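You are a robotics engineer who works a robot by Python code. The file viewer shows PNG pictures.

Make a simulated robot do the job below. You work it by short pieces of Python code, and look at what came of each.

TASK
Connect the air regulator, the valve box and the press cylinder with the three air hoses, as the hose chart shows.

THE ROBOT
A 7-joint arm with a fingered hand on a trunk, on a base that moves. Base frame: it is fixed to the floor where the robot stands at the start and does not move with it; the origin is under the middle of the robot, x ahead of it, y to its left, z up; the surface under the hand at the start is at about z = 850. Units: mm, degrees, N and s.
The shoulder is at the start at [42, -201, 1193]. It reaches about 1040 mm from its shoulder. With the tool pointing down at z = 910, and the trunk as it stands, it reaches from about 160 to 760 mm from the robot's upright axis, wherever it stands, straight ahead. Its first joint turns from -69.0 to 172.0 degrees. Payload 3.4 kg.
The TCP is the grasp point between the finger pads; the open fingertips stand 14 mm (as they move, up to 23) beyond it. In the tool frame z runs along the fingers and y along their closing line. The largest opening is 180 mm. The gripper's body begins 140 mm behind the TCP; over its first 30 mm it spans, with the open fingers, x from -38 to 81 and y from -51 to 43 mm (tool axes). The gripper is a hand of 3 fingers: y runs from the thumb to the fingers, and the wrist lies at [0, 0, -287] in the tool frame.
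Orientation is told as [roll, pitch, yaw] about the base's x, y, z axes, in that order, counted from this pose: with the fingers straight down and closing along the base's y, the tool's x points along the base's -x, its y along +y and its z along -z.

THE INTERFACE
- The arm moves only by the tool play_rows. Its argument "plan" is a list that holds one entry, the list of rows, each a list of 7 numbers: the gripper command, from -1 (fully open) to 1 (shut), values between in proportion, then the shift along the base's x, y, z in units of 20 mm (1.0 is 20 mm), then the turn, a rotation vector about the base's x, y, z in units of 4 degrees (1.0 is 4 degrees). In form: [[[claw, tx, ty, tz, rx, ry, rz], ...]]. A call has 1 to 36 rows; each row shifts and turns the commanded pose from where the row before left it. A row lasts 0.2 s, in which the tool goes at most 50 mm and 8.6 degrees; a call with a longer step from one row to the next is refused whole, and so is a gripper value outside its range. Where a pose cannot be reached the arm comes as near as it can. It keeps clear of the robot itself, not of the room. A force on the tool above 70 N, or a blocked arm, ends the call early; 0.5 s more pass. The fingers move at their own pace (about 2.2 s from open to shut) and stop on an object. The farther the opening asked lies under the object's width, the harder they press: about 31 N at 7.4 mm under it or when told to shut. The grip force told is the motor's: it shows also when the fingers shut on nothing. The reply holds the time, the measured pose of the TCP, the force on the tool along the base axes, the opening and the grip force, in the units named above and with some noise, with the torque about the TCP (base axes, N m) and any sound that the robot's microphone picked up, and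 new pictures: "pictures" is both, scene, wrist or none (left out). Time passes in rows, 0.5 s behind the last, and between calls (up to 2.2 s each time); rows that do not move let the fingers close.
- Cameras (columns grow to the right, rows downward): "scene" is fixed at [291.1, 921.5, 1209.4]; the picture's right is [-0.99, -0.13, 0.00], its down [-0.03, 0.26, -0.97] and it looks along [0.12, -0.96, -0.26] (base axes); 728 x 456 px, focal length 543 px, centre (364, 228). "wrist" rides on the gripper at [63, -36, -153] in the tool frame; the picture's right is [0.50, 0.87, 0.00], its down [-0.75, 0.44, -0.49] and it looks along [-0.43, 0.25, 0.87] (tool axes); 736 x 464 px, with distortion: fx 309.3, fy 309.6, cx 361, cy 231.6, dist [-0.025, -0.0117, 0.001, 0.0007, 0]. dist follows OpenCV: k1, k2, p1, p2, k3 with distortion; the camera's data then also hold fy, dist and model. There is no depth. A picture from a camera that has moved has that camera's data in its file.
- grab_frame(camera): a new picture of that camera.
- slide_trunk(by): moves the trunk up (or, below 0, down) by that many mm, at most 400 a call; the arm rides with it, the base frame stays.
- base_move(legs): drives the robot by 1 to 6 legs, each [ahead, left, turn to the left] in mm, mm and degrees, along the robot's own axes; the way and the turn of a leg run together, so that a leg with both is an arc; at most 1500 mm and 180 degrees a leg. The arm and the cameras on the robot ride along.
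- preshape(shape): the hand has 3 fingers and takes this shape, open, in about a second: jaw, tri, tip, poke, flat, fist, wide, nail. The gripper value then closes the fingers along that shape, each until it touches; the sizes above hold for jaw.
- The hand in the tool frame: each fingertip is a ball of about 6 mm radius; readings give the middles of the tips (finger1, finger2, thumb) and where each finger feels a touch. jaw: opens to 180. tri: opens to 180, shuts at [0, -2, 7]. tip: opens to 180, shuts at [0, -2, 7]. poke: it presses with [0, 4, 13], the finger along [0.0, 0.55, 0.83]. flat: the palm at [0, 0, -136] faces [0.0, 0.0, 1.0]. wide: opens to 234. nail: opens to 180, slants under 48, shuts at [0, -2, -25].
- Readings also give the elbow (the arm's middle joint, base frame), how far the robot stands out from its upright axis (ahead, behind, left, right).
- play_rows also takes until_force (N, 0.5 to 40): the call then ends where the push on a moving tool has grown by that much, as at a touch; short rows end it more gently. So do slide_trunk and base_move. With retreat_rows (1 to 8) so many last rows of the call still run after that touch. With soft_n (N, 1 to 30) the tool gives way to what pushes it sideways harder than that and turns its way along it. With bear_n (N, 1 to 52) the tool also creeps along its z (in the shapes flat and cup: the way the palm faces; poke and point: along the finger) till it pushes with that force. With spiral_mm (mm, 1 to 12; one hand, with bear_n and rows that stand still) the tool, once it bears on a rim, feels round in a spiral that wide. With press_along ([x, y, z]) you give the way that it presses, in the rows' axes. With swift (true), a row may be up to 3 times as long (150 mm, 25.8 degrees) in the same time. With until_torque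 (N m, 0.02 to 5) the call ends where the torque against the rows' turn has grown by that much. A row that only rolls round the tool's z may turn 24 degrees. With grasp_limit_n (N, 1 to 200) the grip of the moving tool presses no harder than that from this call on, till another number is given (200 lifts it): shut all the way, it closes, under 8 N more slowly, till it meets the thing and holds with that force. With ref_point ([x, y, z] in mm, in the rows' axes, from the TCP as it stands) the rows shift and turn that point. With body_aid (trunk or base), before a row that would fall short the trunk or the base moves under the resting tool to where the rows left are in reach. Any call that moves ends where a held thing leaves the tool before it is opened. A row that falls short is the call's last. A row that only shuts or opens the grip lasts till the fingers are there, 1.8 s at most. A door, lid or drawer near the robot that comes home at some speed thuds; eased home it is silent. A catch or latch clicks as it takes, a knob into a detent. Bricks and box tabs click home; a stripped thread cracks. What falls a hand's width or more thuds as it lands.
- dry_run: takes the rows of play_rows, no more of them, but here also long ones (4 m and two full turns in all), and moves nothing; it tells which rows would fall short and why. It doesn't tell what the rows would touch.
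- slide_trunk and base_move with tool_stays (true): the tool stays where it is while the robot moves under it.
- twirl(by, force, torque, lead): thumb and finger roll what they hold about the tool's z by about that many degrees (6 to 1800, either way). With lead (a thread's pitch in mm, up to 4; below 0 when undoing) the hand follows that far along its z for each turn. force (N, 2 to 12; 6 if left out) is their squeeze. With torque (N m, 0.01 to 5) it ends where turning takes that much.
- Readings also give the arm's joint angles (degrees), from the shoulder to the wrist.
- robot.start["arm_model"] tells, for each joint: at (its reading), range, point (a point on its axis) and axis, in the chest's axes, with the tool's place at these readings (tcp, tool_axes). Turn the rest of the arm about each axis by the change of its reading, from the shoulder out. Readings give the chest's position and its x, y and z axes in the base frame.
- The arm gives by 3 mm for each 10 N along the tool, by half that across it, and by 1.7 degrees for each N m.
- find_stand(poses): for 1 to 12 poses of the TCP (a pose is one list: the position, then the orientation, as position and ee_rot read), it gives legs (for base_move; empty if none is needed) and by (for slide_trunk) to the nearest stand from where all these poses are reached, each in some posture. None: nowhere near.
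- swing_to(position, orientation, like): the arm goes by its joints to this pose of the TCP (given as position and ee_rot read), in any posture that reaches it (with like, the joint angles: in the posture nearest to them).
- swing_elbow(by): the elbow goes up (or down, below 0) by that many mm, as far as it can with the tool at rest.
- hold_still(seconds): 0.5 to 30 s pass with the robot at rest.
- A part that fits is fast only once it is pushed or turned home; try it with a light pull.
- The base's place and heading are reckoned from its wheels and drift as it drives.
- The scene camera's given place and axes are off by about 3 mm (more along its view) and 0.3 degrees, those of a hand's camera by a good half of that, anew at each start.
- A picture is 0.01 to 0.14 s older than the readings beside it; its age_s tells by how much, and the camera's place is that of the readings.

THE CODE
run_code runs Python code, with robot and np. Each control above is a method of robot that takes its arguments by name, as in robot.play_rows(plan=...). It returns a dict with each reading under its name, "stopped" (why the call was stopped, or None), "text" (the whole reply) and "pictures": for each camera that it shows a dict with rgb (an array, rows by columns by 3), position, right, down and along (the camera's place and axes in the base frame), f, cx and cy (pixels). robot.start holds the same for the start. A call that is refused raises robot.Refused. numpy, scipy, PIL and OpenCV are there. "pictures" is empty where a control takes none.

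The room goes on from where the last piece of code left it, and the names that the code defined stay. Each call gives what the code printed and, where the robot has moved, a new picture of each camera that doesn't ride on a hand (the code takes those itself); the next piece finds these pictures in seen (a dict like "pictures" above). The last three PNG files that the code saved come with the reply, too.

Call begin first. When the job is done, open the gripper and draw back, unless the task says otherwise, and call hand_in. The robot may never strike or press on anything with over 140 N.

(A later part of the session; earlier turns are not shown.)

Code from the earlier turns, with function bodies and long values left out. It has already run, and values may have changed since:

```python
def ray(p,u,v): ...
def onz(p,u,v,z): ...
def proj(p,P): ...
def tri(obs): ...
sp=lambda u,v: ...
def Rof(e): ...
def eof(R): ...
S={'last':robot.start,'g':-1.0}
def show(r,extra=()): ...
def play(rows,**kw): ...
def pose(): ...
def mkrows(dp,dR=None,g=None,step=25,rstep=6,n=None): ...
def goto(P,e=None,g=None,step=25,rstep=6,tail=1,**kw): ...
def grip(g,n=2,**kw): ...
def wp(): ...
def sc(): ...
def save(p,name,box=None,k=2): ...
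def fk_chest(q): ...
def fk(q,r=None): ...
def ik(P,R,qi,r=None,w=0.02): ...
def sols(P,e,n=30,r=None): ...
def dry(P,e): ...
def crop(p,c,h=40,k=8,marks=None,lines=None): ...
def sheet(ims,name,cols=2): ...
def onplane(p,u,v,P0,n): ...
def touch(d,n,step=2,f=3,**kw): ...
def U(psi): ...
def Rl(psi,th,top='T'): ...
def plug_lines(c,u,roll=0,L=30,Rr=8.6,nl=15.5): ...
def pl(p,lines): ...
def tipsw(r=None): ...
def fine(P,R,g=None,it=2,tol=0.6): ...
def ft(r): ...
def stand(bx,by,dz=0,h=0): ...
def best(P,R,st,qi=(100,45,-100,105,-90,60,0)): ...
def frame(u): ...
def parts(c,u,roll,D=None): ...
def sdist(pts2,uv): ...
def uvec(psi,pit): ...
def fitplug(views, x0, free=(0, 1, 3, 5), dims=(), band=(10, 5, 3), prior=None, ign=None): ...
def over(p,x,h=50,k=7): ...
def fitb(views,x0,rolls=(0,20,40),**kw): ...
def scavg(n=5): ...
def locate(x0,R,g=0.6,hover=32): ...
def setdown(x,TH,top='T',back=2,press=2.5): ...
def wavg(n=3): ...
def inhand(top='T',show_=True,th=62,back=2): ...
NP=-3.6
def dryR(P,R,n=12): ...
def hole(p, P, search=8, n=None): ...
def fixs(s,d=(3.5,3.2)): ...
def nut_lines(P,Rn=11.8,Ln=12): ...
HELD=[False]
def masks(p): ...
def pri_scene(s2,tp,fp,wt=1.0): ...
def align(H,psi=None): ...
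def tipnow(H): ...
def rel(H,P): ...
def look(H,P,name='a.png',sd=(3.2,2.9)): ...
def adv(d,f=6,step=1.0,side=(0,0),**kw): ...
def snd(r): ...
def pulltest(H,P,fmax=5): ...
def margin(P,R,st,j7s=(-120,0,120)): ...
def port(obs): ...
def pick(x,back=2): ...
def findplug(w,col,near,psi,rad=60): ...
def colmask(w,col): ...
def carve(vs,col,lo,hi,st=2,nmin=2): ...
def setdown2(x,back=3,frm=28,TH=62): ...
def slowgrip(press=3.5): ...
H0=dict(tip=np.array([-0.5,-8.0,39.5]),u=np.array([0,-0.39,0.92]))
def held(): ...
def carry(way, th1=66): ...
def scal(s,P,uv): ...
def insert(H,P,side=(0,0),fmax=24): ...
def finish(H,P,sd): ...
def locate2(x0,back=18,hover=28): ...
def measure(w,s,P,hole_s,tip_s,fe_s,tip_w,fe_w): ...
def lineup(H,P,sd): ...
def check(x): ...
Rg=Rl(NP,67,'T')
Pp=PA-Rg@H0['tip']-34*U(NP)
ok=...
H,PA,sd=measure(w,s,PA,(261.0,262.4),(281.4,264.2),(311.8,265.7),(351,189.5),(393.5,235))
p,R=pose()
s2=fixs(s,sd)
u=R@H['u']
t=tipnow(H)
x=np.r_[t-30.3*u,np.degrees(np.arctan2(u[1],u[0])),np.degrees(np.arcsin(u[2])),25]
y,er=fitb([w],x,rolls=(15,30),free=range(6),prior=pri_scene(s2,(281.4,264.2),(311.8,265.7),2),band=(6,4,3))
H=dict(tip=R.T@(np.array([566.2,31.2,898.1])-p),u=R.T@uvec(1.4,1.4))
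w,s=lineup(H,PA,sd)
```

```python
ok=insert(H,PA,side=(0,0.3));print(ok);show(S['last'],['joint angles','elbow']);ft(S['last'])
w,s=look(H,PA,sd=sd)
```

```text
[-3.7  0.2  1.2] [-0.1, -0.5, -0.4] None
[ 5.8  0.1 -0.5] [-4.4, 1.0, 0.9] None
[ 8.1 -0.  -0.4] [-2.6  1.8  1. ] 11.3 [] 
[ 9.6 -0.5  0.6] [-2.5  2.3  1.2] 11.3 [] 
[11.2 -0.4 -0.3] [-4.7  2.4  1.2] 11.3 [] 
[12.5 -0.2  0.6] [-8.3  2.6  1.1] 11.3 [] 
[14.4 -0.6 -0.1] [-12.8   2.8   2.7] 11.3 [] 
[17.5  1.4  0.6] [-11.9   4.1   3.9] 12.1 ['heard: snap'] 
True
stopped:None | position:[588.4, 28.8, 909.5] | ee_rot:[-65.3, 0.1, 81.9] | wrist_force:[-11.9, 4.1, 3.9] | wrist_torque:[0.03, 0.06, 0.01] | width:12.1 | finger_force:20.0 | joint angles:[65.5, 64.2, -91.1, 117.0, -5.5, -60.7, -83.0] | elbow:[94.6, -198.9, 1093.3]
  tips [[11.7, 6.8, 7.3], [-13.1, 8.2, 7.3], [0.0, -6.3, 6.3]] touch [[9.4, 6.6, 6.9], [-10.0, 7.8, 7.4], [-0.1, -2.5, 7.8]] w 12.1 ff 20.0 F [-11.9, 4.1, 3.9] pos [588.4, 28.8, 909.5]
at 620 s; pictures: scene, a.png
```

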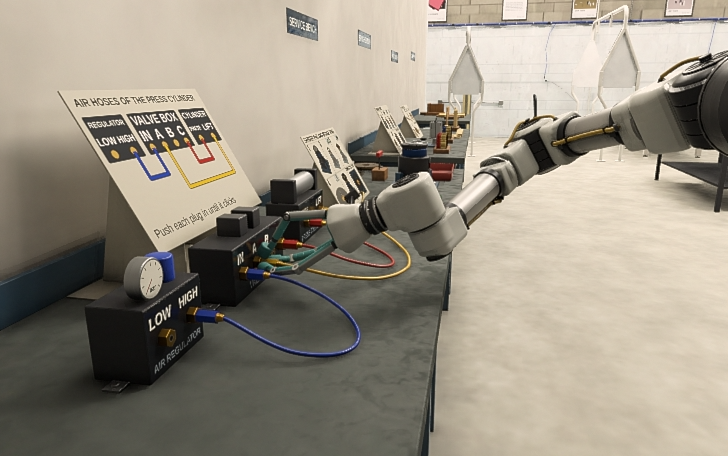

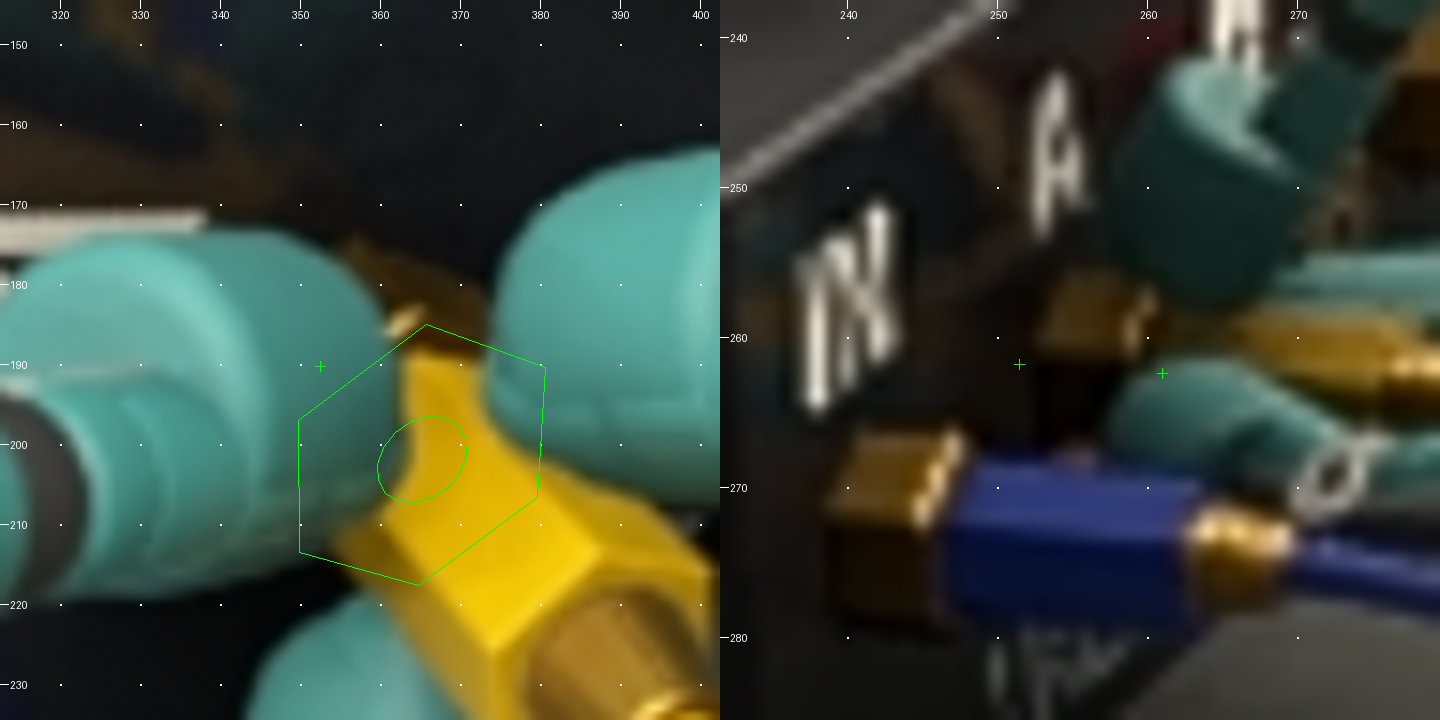

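```python
F=pulltest(H,PA)
if F>3.5:
    r=adv(3,f=8);ft(r)
    r=grip(0.66,3);ft(r)
    w=wavg();s=fixs(scavg(),sd)
    sheet([crop(w,(362,200),45,8),crop(s,proj(s,PA-12*U(NP))[0],24,15)],'a.png')
    p,R=pose()
    r=goto(p+[-10,0,38],step=4,until_force=5);ft(r)
    if not r['stopped']:
        r=goto(p+[-45,0,100],step=15,until_force=6);ft(r);show(r,['joint angles','elbow'])
        save(wp(),'b.png')
```

```text
pull -8.7 [17.4  1.4  0.8] []
  pull -6.4 [17.2  1.3  0.7] []
  pull -5.3 [17.1  1.4  0.7] []
  pull -1.7 [16.3 -0.8  1.5] []
  pull 1.5 [16.  -0.9  1.5] []
  pull 2.2 [15.9 -0.9  1.5] []
  pull 5.5 [16.2 -1.4  1.4] []
  tips [[11.7, 6.8, 7.3], [-13.3, 8.2, 6.6], [0.0, -6.3, 5.7]] touch [[8.8, 7.3, 7.1], [-9.7, 8.1, 6.5], [-0.3, -2.5, 8.2]] w 11.9 ff 19.1 F [1.3, 3.3, 0.9] pos [587.3, 26.1, 910.3] 
  tips [[19.6, 11.3, 7.3], [-18.9, 10.8, 6.9], [-0.2, -21.8, 7.0]] touch None w 31.0 ff 0.0 F [0.1, -0.5, 0.4] pos [584.9, 25.3, 908.6] 
  tips [[19.6, 11.3, 7.3], [-18.9, 10.8, 6.9], [-0.2, -21.8, 7.0]] touch None w 30.8 ff 0.0 F [0.0, 0.6, 0.5] pos [575.6, 24.2, 947.0] 
  tips [[19.6, 11.3, 7.3], [-18.9, 10.8, 6.9], [-0.2, -21.8, 7.0]] touch None w 30.8 ff 0.0 F [-0.2, -0.4, -0.3] pos [540.4, 24.3, 1008.7] 
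stopped:None | position:[540.4, 24.3, 1008.7] | ee_rot:[-65.4, 0.2, 81.8] | wrist_force:[-0.2, -0.4, -0.3] | wrist_torque:[-0.02, -0.02, -0.02] | width:30.8 | finger_force:0.0 | joint angles:[71.6, 71.5, -86.5, 132.9, 5.4, -69.4, -90.6] | elbow:[67.4, -224.9, 1133.2]
at 633 s; pictures: scene, a.png, b.png
```

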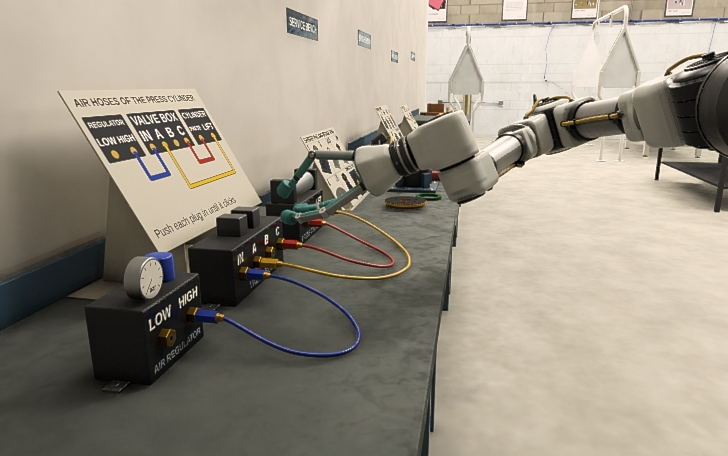

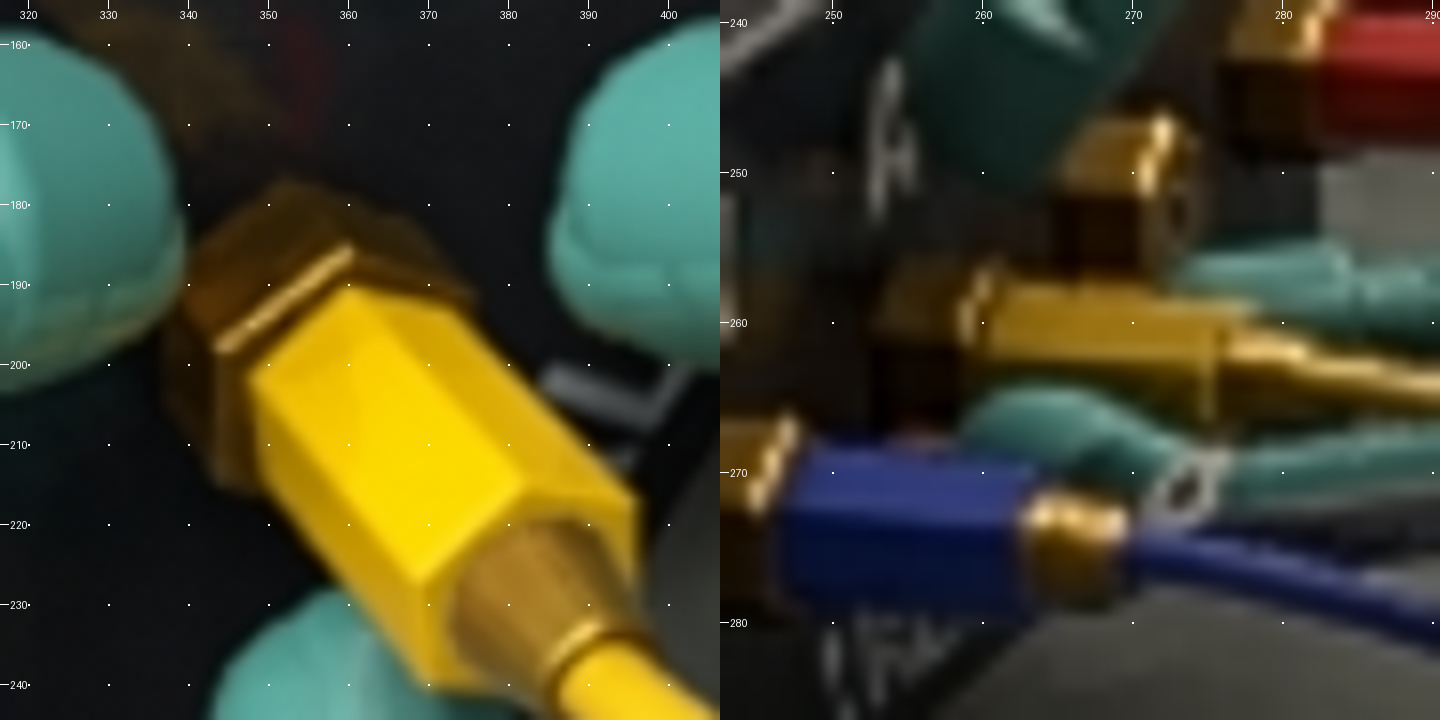

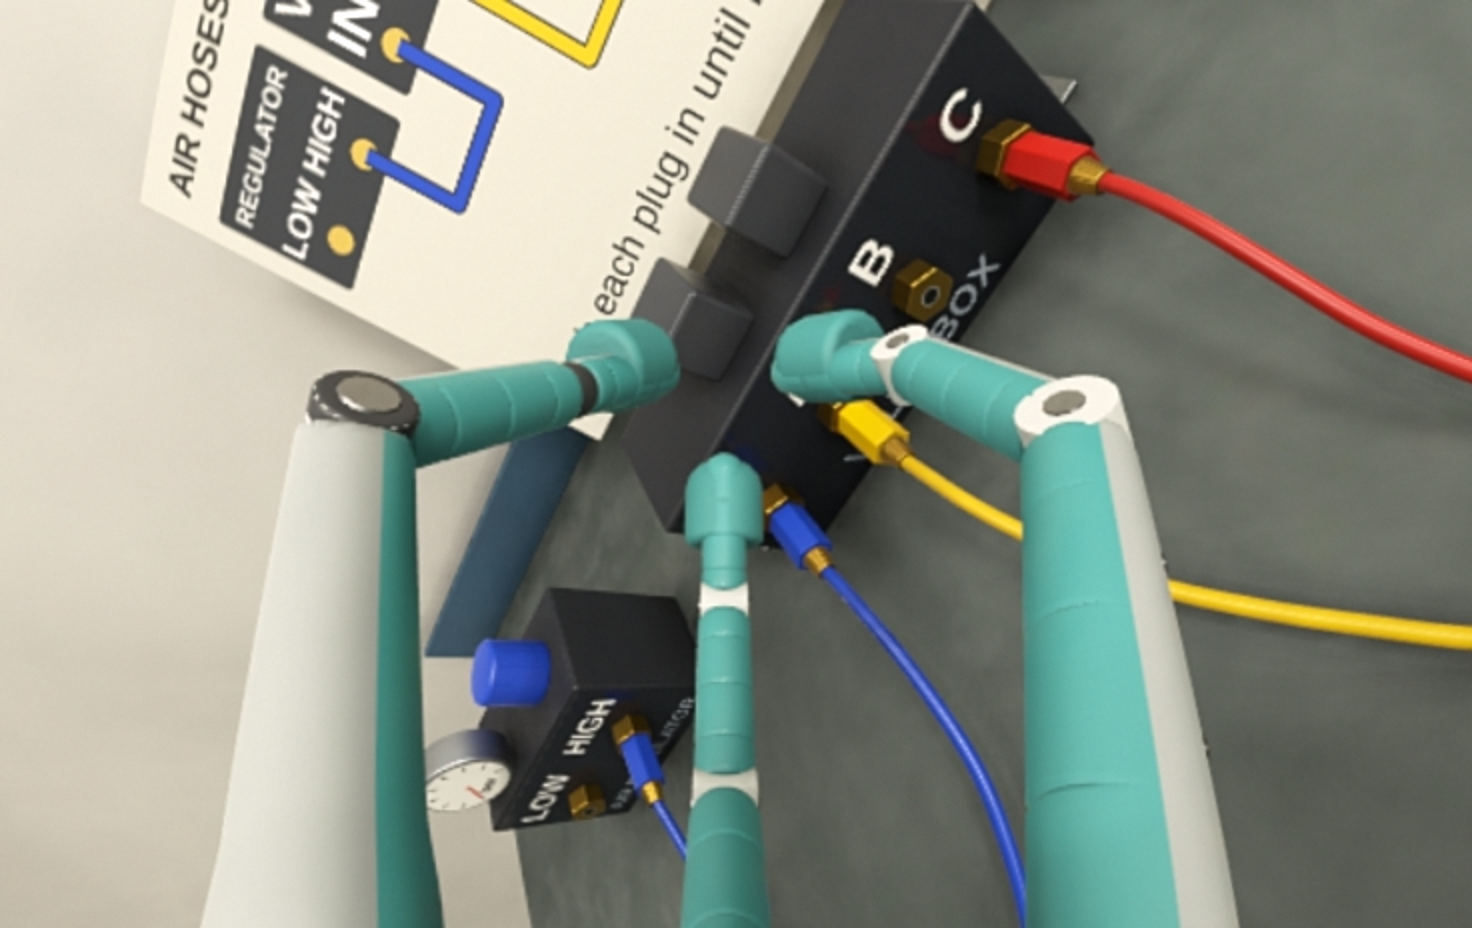

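```python
r=goto([480,-150,1090],Rl(NP,45,'T'),step=20,tail=0);show(r,['joint angles','elbow'])
r=goto([430,-170,1100],Rl(NP,40,'T'),g=-1,step=15,tail=5);show(r,['joint angles','elbow'])
r=robot.hold_still(seconds=3);S['last']=r;ft(r);print(snd(r))
save(wavg(),'a.png');save(scavg(),'b.png',(60,150,460,400),4)
```

```text
stopped:None | position:[481.1, -148.3, 1089.0] | ee_rot:[-45.3, -0.1, 86.4] | wrist_force:[-0.3, 0.1, -0.7] | wrist_torque:[0.01, 0.0, -0.06] | width:30.8 | finger_force:0.1 | joint angles:[86.5, 91.8, -69.7, 126.3, 67.7, -65.1, -136.7] | elbow:[-56.5, -252.3, 1198.7]
stopped:None | position:[430.1, -170.7, 1099.9] | ee_rot:[-39.8, 0.3, 86.3] | wrist_force:[-0.7, -0.3, -0.6] | wrist_torque:[0.03, -0.01, -0.03] | width:179.0 | finger_force:0.0 | joint angles:[90.6, 95.8, -66.6, 127.1, 78.1, -73.1, -142.9] | elbow:[-84.5, -254.1, 1196.0]
  tips [[83.3, 48.6, 7.5], [-84.1, 49.6, 6.6], [0.3, -96.3, 7.5]] touch None w 179.0 ff 0.1 F [0.4, -0.3, -0.4] pos [430.2, -170.7, 1099.8] 
[]
at 640 s; pictures: scene, a.png, b.png
```

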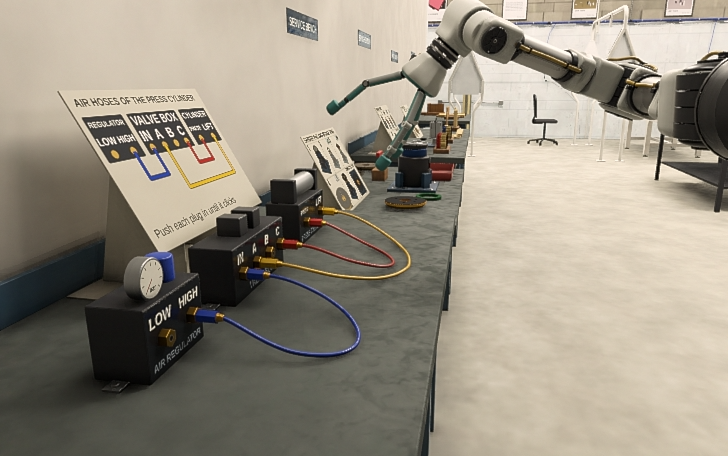

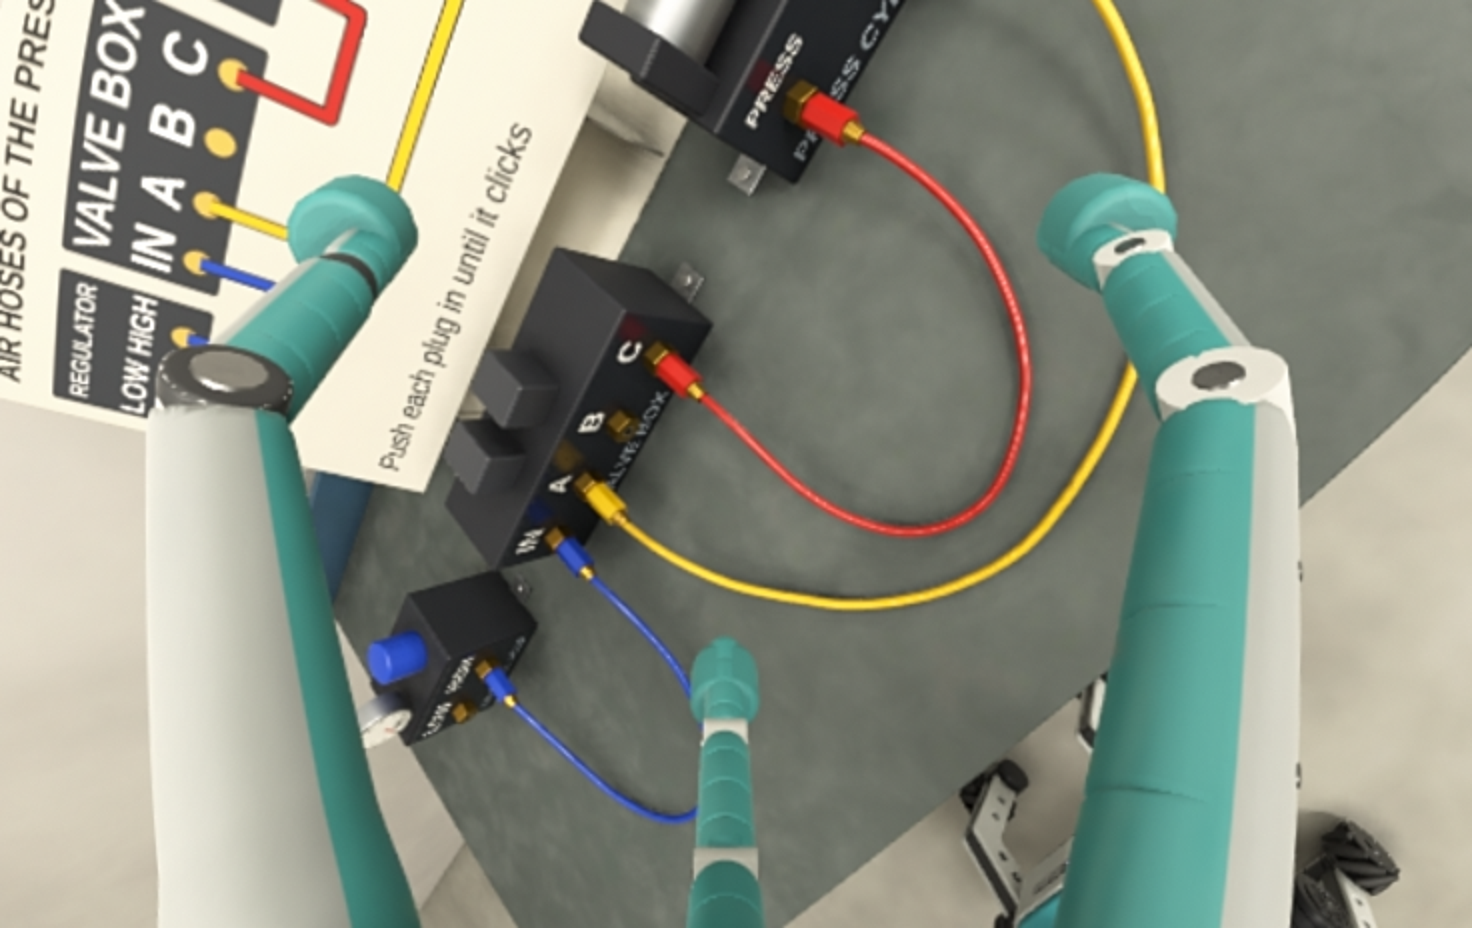

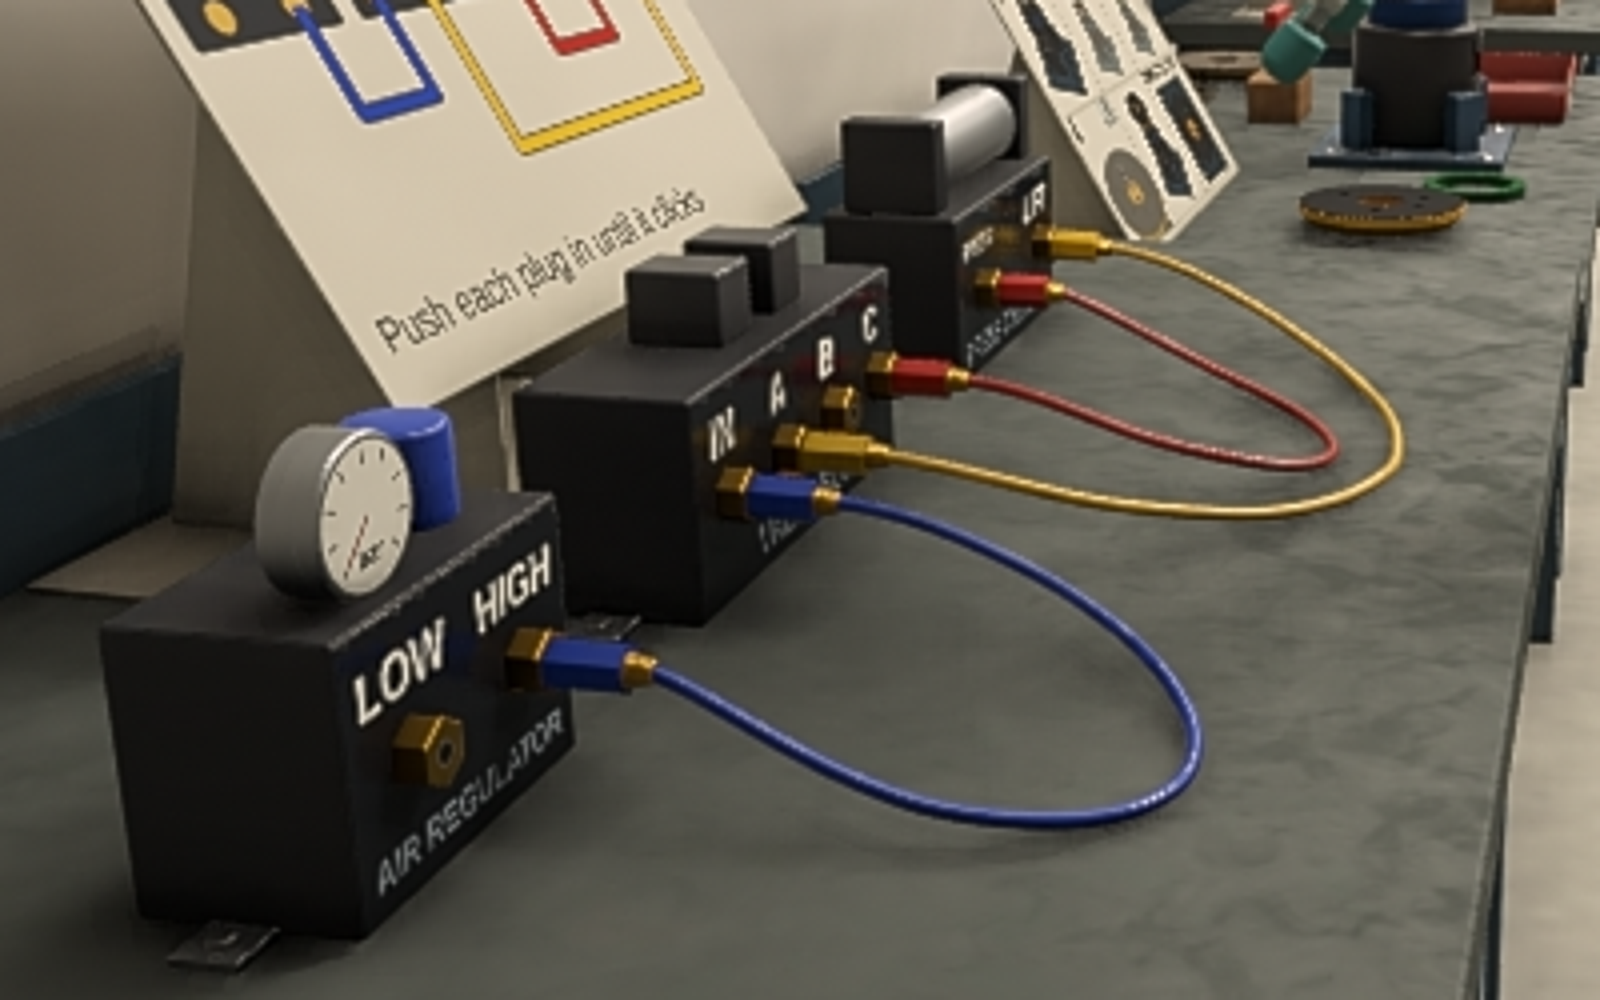

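Request:
hand_in()

```text
Handed in.
```

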